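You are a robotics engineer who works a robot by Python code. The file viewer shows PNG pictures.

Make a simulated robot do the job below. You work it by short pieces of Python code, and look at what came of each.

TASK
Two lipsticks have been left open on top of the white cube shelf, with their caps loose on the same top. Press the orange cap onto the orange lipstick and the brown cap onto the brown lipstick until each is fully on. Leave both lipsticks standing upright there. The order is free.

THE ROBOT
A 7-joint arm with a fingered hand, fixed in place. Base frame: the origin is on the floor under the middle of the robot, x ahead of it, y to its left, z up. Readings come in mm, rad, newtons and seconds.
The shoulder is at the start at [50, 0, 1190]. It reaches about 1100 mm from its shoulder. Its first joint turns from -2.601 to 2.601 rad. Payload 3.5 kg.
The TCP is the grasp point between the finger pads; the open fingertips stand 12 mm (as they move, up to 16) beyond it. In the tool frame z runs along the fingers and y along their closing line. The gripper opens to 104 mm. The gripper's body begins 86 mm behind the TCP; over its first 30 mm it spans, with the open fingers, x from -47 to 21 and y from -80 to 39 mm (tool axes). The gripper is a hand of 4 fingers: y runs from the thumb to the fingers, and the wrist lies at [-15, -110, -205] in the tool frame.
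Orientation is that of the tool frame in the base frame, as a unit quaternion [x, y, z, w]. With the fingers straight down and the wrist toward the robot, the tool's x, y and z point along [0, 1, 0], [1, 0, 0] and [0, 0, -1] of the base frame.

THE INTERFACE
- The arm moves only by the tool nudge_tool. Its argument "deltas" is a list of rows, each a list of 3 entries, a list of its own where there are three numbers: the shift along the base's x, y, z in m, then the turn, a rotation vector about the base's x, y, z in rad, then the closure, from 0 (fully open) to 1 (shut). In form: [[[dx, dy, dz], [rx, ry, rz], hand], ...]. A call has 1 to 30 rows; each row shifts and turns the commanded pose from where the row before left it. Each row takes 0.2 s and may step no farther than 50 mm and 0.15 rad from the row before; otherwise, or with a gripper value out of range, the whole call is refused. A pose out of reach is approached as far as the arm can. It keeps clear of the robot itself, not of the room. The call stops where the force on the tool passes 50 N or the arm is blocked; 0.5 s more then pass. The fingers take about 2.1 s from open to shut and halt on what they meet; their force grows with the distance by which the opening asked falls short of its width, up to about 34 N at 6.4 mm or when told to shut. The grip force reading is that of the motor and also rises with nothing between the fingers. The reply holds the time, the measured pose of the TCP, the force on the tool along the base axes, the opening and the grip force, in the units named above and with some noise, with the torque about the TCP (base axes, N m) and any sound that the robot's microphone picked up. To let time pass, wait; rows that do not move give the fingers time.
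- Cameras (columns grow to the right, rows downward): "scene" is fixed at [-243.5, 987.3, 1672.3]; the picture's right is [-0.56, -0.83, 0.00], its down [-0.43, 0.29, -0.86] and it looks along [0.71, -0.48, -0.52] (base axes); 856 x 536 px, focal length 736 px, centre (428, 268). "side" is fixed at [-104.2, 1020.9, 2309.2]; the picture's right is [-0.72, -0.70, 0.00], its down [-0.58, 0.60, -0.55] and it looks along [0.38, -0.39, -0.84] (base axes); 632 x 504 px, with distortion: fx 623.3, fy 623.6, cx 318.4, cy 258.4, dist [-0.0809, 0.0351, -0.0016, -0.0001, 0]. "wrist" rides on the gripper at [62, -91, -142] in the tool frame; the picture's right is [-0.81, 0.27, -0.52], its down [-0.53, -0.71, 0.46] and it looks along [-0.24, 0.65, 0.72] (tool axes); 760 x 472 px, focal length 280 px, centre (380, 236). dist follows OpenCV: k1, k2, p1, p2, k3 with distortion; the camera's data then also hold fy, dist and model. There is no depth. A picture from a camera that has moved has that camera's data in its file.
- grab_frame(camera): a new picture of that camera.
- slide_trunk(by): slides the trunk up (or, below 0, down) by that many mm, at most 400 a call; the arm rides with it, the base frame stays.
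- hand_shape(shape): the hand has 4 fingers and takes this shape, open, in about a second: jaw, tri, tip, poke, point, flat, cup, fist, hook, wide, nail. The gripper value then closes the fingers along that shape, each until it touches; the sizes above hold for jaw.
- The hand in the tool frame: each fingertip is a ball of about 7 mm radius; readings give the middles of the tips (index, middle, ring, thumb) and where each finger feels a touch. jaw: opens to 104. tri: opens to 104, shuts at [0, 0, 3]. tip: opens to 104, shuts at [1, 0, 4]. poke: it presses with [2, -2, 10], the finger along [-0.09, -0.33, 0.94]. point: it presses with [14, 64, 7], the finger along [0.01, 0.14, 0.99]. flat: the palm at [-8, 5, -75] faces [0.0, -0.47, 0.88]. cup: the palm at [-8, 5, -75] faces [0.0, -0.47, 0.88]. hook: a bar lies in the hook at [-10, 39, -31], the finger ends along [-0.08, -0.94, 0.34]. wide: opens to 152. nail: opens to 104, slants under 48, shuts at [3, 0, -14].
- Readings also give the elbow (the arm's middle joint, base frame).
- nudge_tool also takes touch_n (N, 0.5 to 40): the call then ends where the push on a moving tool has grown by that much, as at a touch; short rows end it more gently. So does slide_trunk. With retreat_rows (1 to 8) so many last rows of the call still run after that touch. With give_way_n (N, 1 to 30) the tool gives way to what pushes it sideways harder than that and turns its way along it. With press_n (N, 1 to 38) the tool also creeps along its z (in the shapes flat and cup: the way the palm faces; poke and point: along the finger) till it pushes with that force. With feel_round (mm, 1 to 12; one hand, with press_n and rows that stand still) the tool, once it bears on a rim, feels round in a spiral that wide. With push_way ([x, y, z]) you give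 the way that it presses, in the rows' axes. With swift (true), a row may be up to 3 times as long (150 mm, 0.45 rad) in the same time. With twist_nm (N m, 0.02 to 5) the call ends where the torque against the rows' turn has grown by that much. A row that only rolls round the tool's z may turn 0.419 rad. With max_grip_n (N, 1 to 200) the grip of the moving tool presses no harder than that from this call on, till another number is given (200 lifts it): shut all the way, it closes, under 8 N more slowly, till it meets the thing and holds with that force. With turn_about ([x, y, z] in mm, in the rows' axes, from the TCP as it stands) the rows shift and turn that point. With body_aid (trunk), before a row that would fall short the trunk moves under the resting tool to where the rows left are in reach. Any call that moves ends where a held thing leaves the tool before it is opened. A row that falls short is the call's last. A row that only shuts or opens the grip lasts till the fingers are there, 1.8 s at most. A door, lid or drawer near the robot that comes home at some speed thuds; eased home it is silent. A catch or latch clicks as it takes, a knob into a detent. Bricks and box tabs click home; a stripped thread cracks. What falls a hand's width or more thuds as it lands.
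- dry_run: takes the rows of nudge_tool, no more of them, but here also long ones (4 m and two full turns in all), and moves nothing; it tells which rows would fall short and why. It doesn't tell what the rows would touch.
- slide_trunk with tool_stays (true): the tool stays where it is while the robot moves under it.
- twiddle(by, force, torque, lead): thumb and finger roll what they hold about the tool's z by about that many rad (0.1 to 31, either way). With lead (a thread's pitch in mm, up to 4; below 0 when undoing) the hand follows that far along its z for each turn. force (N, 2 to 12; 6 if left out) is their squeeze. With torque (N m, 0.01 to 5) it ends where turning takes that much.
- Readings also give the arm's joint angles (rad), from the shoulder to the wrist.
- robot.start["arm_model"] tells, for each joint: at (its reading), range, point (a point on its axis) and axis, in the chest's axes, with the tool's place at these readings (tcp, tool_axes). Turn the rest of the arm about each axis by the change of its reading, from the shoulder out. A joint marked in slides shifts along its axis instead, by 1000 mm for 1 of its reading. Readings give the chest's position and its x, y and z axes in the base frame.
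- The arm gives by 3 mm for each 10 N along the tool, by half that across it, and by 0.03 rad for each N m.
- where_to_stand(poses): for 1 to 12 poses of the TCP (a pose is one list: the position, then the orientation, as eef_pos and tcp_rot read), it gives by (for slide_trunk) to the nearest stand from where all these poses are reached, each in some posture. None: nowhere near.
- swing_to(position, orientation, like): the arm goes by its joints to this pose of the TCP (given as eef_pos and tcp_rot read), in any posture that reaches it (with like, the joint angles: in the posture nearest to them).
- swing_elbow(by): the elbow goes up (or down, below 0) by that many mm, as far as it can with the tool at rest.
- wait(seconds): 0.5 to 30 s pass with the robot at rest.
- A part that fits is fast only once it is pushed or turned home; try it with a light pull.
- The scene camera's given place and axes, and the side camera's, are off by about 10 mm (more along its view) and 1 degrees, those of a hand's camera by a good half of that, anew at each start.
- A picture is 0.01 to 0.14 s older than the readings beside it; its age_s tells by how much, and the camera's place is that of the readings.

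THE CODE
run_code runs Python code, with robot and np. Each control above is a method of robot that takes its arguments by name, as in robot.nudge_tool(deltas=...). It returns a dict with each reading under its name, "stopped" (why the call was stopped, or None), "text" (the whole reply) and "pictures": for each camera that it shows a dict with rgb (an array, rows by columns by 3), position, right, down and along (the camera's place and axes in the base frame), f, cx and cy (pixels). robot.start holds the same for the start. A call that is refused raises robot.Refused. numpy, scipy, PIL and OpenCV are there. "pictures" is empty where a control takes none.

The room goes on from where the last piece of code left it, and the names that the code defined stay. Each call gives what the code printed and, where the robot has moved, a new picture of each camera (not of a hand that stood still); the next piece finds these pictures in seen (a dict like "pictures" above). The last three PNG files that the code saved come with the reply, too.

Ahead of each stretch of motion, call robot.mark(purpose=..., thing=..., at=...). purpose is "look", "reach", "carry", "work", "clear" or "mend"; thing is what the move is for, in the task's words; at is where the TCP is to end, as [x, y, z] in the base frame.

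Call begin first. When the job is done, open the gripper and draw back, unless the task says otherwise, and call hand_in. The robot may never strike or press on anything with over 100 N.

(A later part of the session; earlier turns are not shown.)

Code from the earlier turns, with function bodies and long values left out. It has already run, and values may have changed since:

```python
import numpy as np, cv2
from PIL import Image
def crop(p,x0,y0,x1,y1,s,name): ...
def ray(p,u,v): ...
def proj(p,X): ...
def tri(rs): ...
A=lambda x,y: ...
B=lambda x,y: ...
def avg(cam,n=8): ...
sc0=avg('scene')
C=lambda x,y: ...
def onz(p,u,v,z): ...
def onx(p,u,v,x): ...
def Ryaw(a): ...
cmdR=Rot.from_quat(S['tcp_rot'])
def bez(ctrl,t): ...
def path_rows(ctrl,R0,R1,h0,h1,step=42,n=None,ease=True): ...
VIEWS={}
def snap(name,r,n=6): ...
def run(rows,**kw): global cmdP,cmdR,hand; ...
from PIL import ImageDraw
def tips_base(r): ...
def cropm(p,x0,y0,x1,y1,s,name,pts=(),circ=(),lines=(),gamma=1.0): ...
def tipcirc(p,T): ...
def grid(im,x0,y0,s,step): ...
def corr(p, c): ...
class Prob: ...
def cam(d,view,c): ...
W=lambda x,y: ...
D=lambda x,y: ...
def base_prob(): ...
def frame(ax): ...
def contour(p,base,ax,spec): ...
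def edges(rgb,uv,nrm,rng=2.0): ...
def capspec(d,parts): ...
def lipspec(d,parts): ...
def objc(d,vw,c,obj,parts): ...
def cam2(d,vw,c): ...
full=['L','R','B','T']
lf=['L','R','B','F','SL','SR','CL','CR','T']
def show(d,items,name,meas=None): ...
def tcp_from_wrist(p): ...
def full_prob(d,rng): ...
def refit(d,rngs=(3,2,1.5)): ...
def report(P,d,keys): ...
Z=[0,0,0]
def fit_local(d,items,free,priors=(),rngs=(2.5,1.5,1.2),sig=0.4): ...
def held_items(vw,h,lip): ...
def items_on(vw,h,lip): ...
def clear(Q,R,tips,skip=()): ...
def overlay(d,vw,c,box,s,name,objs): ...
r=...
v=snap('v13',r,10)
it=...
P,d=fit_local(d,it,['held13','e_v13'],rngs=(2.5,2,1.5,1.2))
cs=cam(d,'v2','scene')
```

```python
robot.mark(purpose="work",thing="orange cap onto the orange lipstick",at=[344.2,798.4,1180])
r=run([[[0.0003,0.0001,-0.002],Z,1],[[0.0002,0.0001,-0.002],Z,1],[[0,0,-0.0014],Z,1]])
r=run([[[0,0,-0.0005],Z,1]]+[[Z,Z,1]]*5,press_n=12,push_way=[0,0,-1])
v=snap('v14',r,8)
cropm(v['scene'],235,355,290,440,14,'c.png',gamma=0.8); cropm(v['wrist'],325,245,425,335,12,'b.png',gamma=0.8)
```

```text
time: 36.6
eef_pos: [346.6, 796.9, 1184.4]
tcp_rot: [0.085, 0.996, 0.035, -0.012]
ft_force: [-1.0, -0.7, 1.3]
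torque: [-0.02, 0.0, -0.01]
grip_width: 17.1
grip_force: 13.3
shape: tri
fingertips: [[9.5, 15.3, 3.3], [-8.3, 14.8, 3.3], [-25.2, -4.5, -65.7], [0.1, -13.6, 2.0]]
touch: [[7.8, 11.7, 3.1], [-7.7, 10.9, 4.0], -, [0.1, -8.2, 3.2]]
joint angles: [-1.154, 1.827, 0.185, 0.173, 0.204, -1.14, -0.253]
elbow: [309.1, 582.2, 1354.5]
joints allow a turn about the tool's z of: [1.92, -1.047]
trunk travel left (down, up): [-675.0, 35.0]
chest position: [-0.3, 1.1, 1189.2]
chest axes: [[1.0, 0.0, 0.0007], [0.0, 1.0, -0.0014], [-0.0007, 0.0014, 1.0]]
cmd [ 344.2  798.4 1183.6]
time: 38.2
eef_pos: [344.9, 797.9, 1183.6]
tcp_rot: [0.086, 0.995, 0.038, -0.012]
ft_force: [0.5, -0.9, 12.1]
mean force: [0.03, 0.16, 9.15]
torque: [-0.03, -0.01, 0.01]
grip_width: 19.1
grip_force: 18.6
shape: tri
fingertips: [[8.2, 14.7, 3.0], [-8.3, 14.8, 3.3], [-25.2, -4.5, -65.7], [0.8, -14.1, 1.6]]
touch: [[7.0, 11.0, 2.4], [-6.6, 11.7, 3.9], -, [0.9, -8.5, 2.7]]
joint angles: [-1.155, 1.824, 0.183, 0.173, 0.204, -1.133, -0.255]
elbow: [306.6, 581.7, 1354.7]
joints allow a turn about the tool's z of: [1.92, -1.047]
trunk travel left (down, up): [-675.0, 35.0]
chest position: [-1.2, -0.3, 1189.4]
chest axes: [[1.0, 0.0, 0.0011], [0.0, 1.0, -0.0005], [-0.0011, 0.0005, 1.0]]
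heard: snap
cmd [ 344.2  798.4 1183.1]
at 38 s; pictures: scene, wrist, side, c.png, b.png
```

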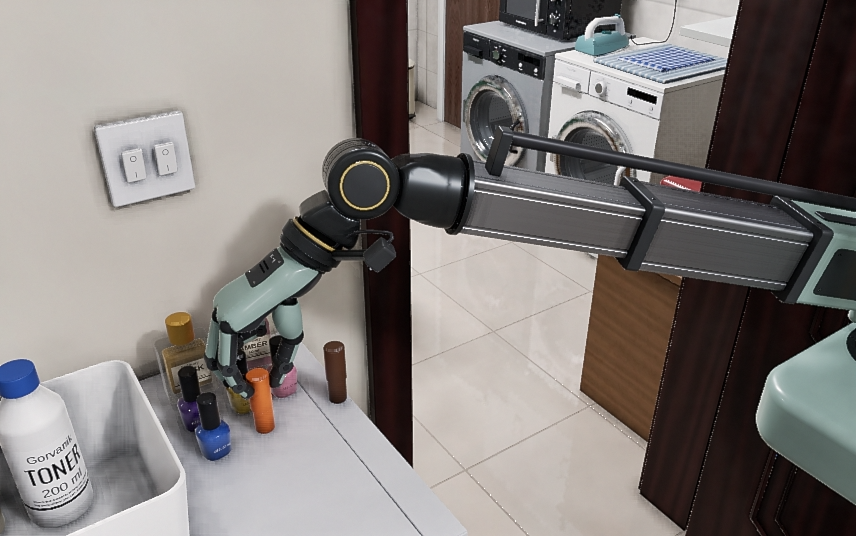

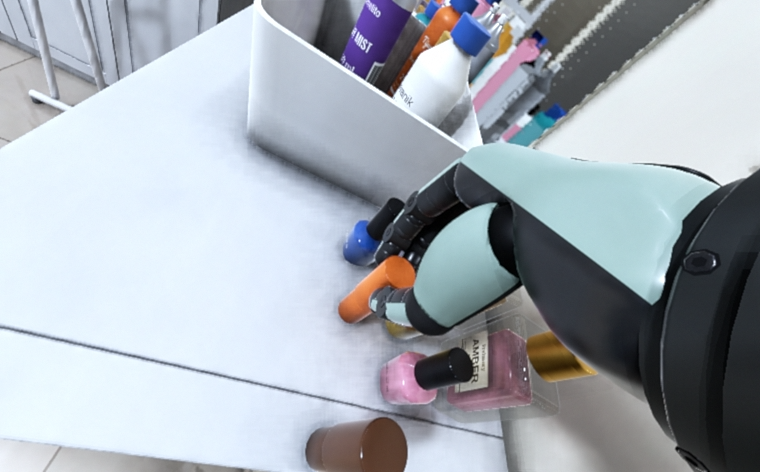

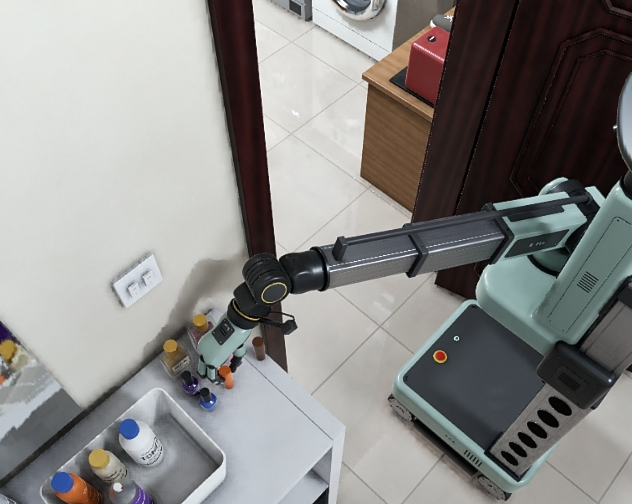

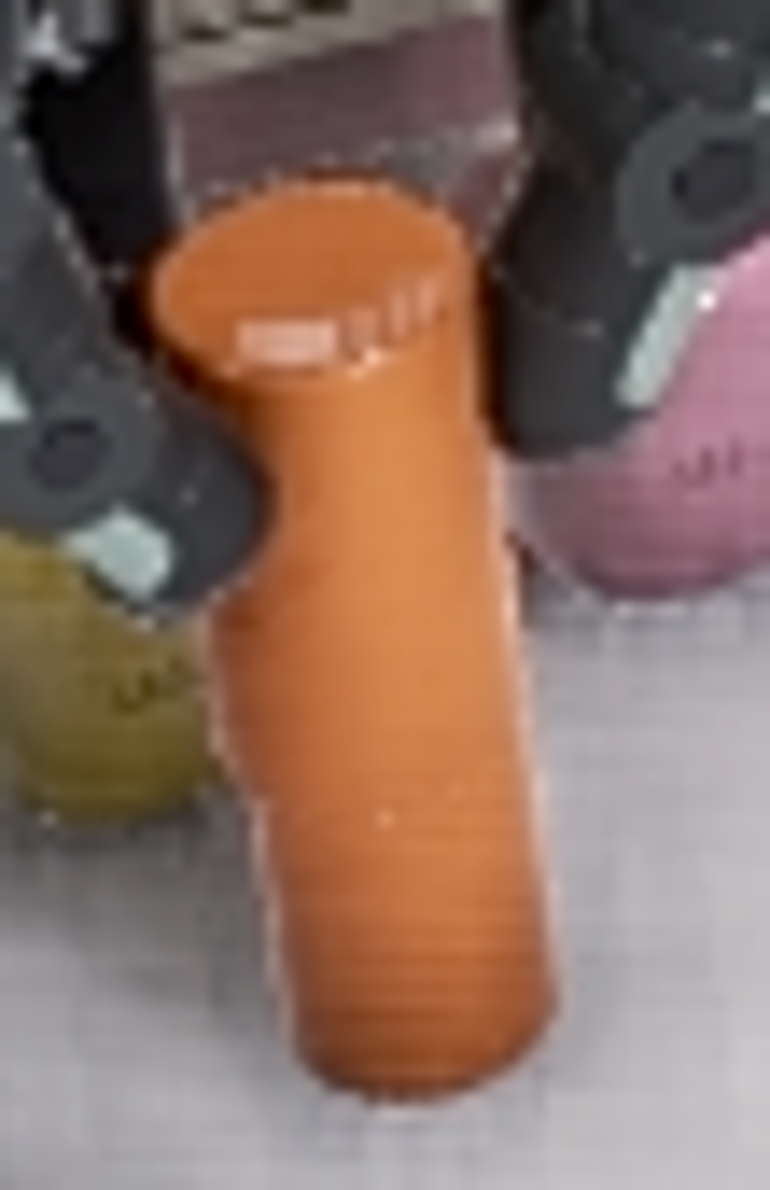

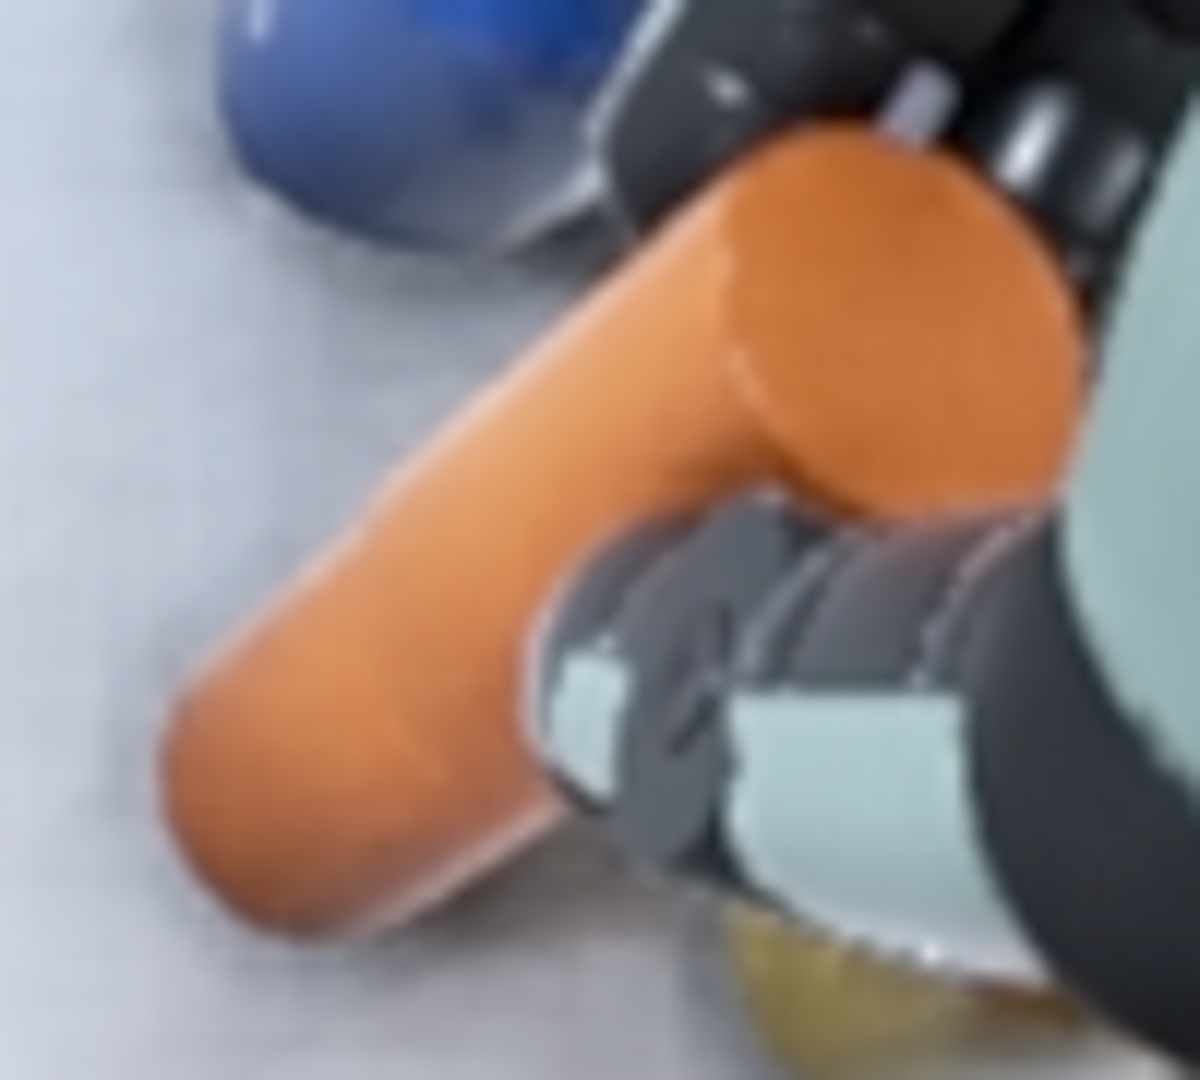

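```python
robot.mark(purpose="clear",thing="orange lipstick",at=[300,660,1290])
rows=[[[0,0,0.0035],Z,1],[Z,Z,0.78],[Z,Z,0.71],[[0,0,0.002],Z,0.67],[[0,0,0.008],Z,0.67],[[0,0,0.014],Z,0.67],[[0,0,0.018],Z,0.67]]
p0=np.array([344.2,798.4,1222.]) 
more,Q=path_rows([p0,p0+[0,0,45],[300,660,1290]],cmdR,cmdR,0.67,0.0,n=8)
r=run(rows+more)
v=snap('v15',r,10)
d['heldO']=np.r_[d['olip'],1150.4,0,0]
overlay(d,'v15','scene',(225,325,365,445),9,'a.png',[('heldO',['L','R','T']),('olip',['L','R','B']),('heldB',['L','R','T']),('blip',['L','R','B'])])
im=Image.new('RGB',(1680,1064)); 
im.paste(cropm(sc0,140,270,350,536,4,None),(0,0)); im.paste(cropm(v['scene'],140,270,350,536,4,None),(840,0)); im.save('b.png')
df=np.abs(sc0['rgb'].astype(int)-v['scene']['rgb']).max(2); Image.fromarray(np.clip(df*3,0,255).astype(np.uint8)).save('c.png')
```

```text
time: 42.4
eef_pos: [299.4, 659.8, 1290.9]
tcp_rot: [0.086, 0.996, 0.036, -0.013]
ft_force: [0.0, -0.1, -0.8]
torque: [-0.03, 0.01, -0.03]
grip_width: 91.9
grip_force: 0.0
shape: tri
fingertips: [[9.2, 53.2, 3.5], [-8.1, 53.2, 4.4], [-25.0, -6.8, -56.3], [-0.1, -53.9, 2.7]]
joint angles: [-1.131, 2.04, 0.134, 0.124, 0.204, -1.351, -0.23]
elbow: [263.9, 451.5, 1441.9]
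joints allow a turn about the tool's z of: [1.745, -0.873]
trunk travel left (down, up): [-675.0, 35.0]
chest position: [-1.0, 1.9, 1189.4]
chest axes: [[1.0, 0.0, 0.0007], [0.0, 1.0, -0.0013], [-0.0007, 0.0013, 1.0]]
cmd [ 300.   660.  1296.6]
at 43 s; pictures: scene, wrist, side, a.png, b.png, c.png
```

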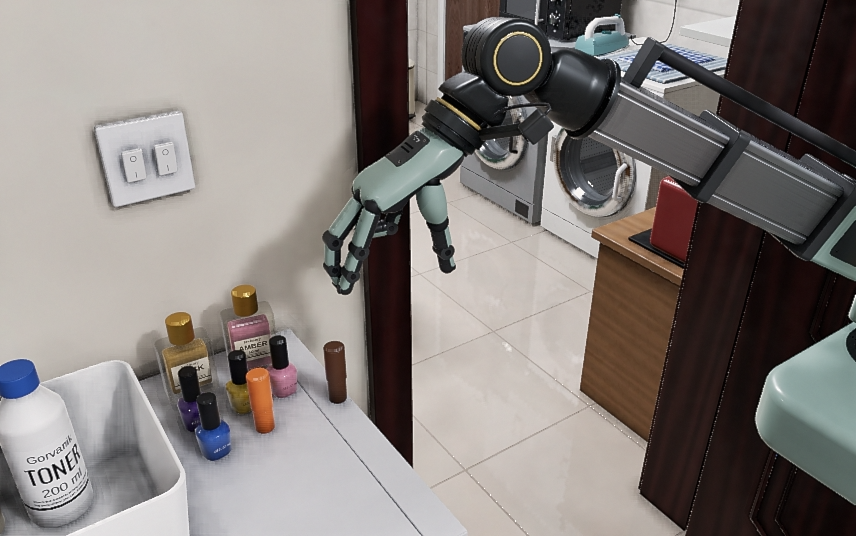

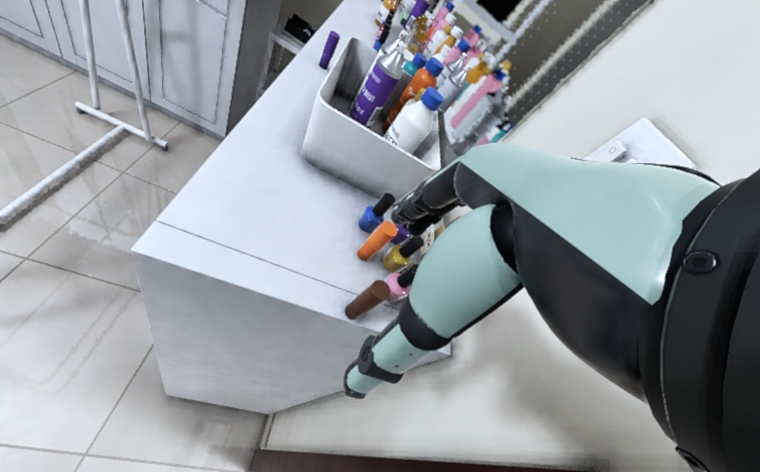

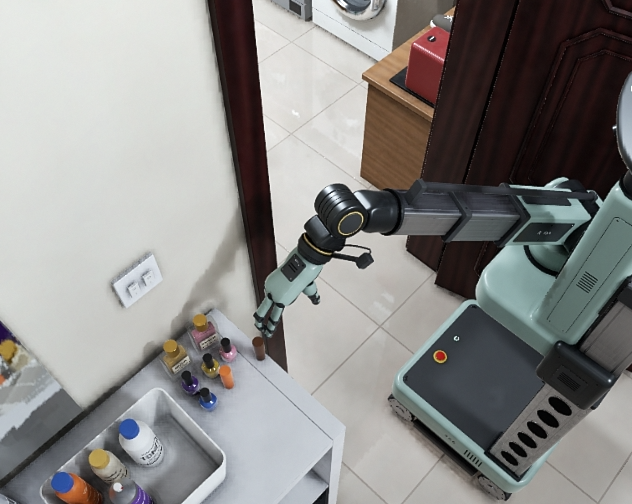

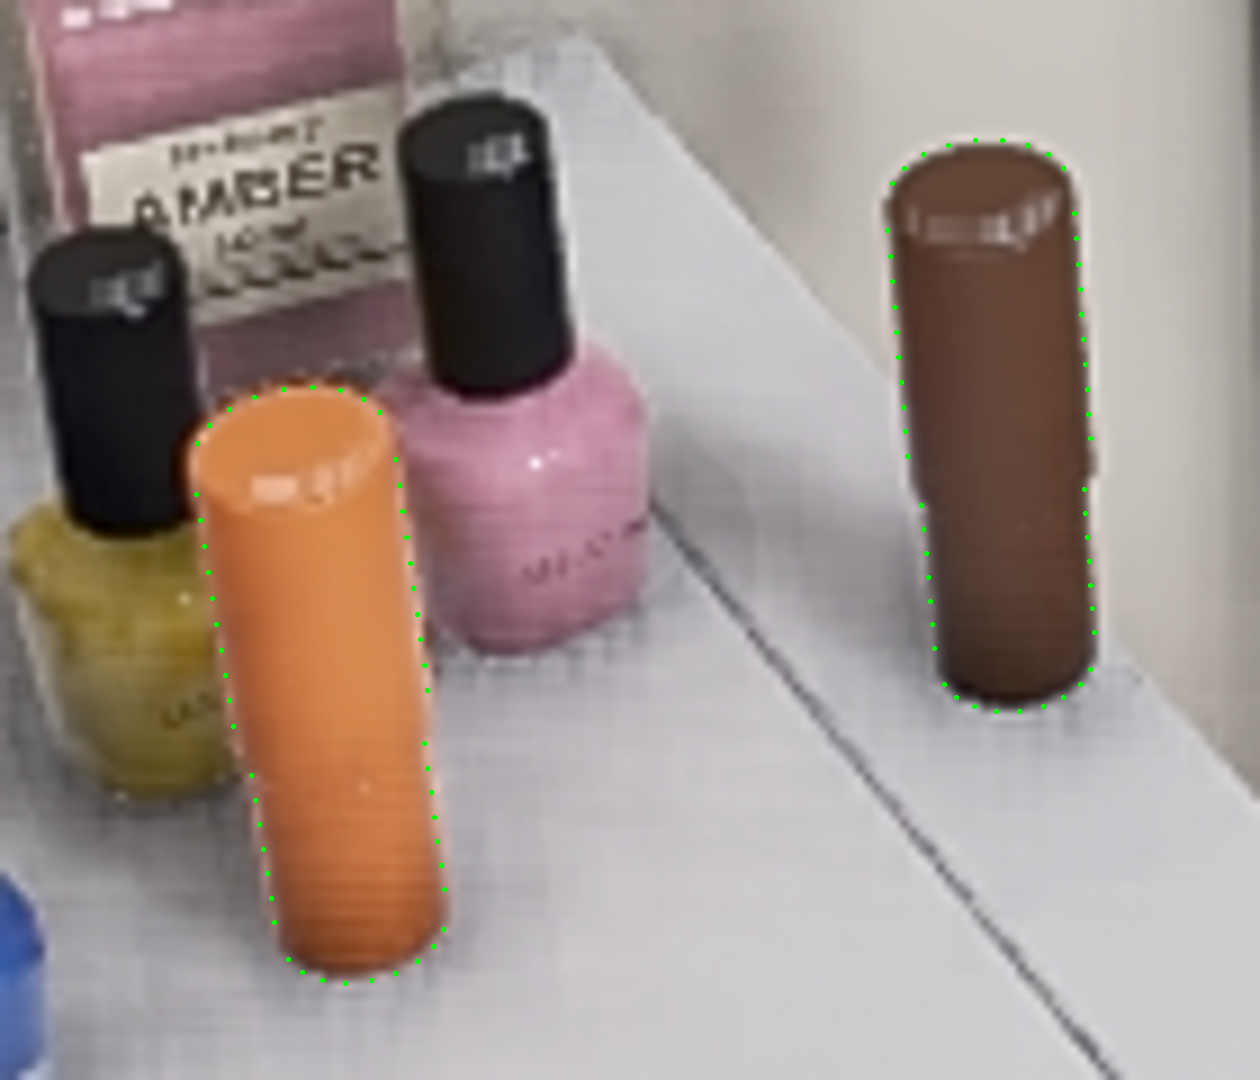

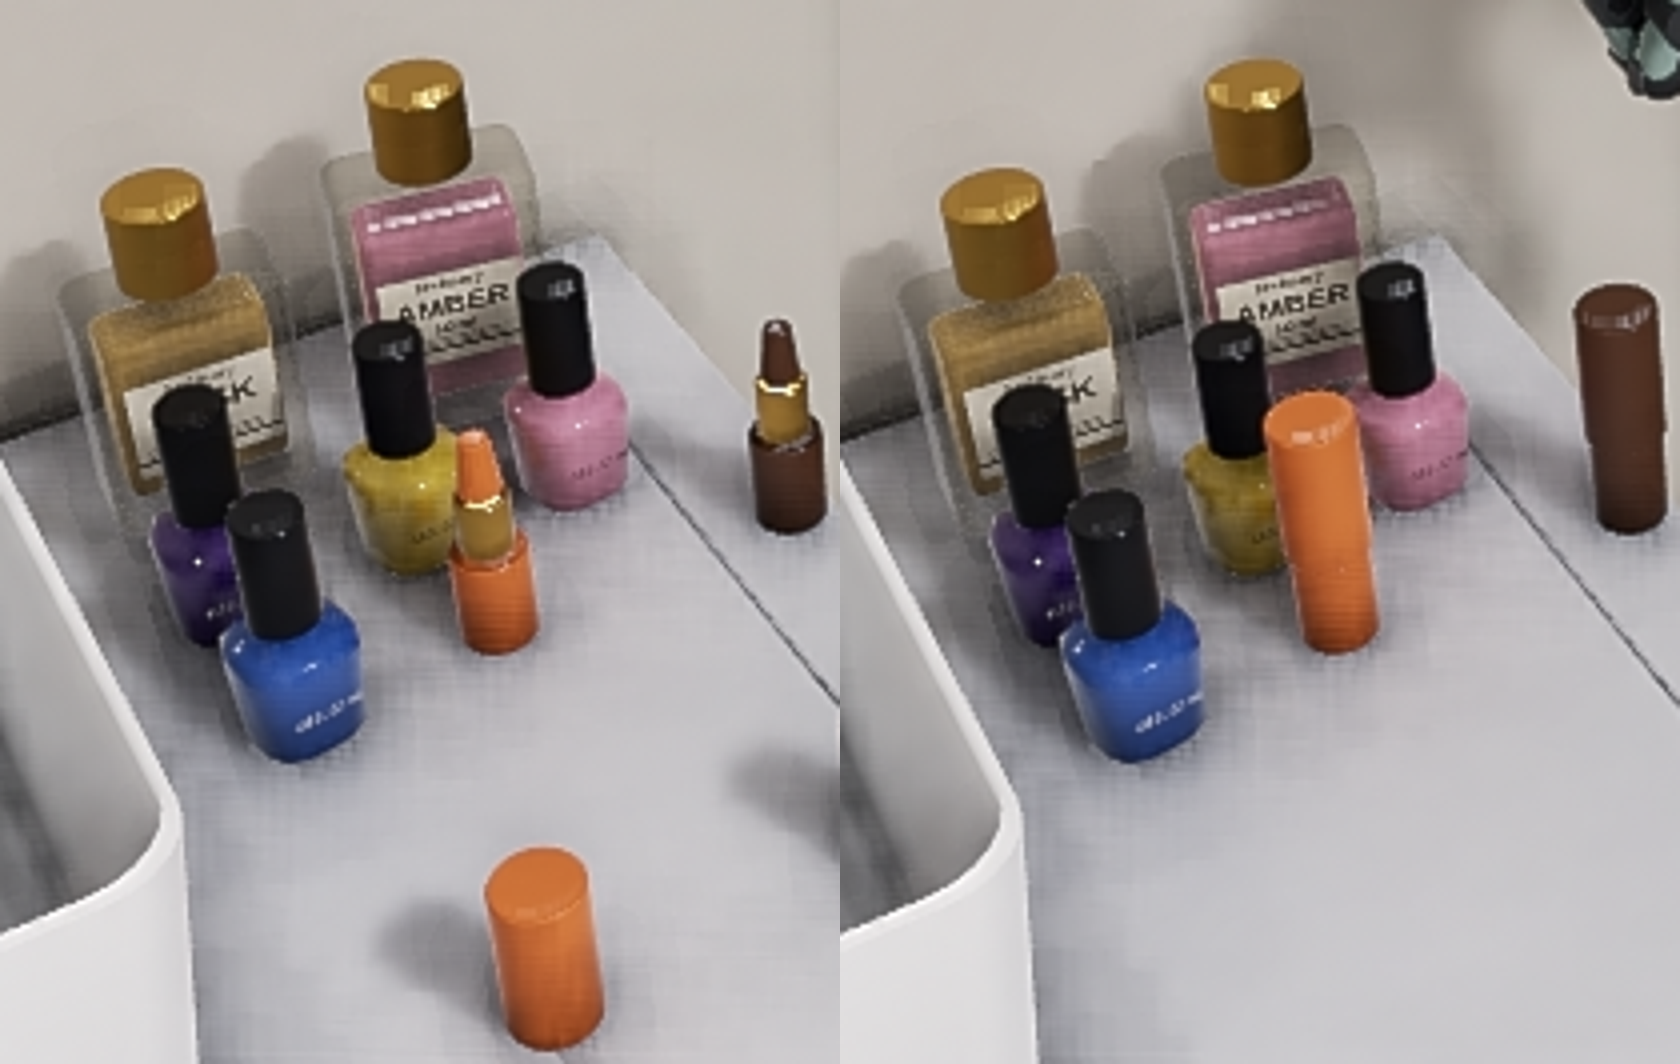

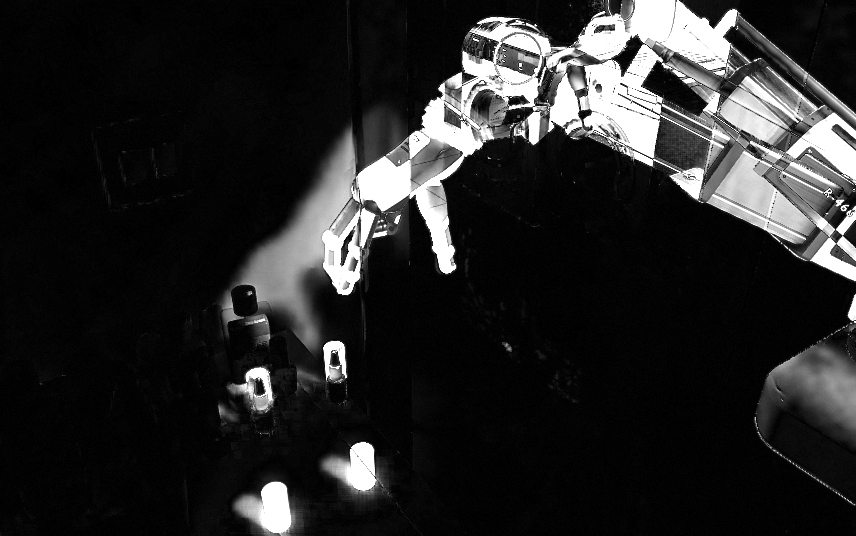

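Request:
hand_in()

```text
Handed in.
```

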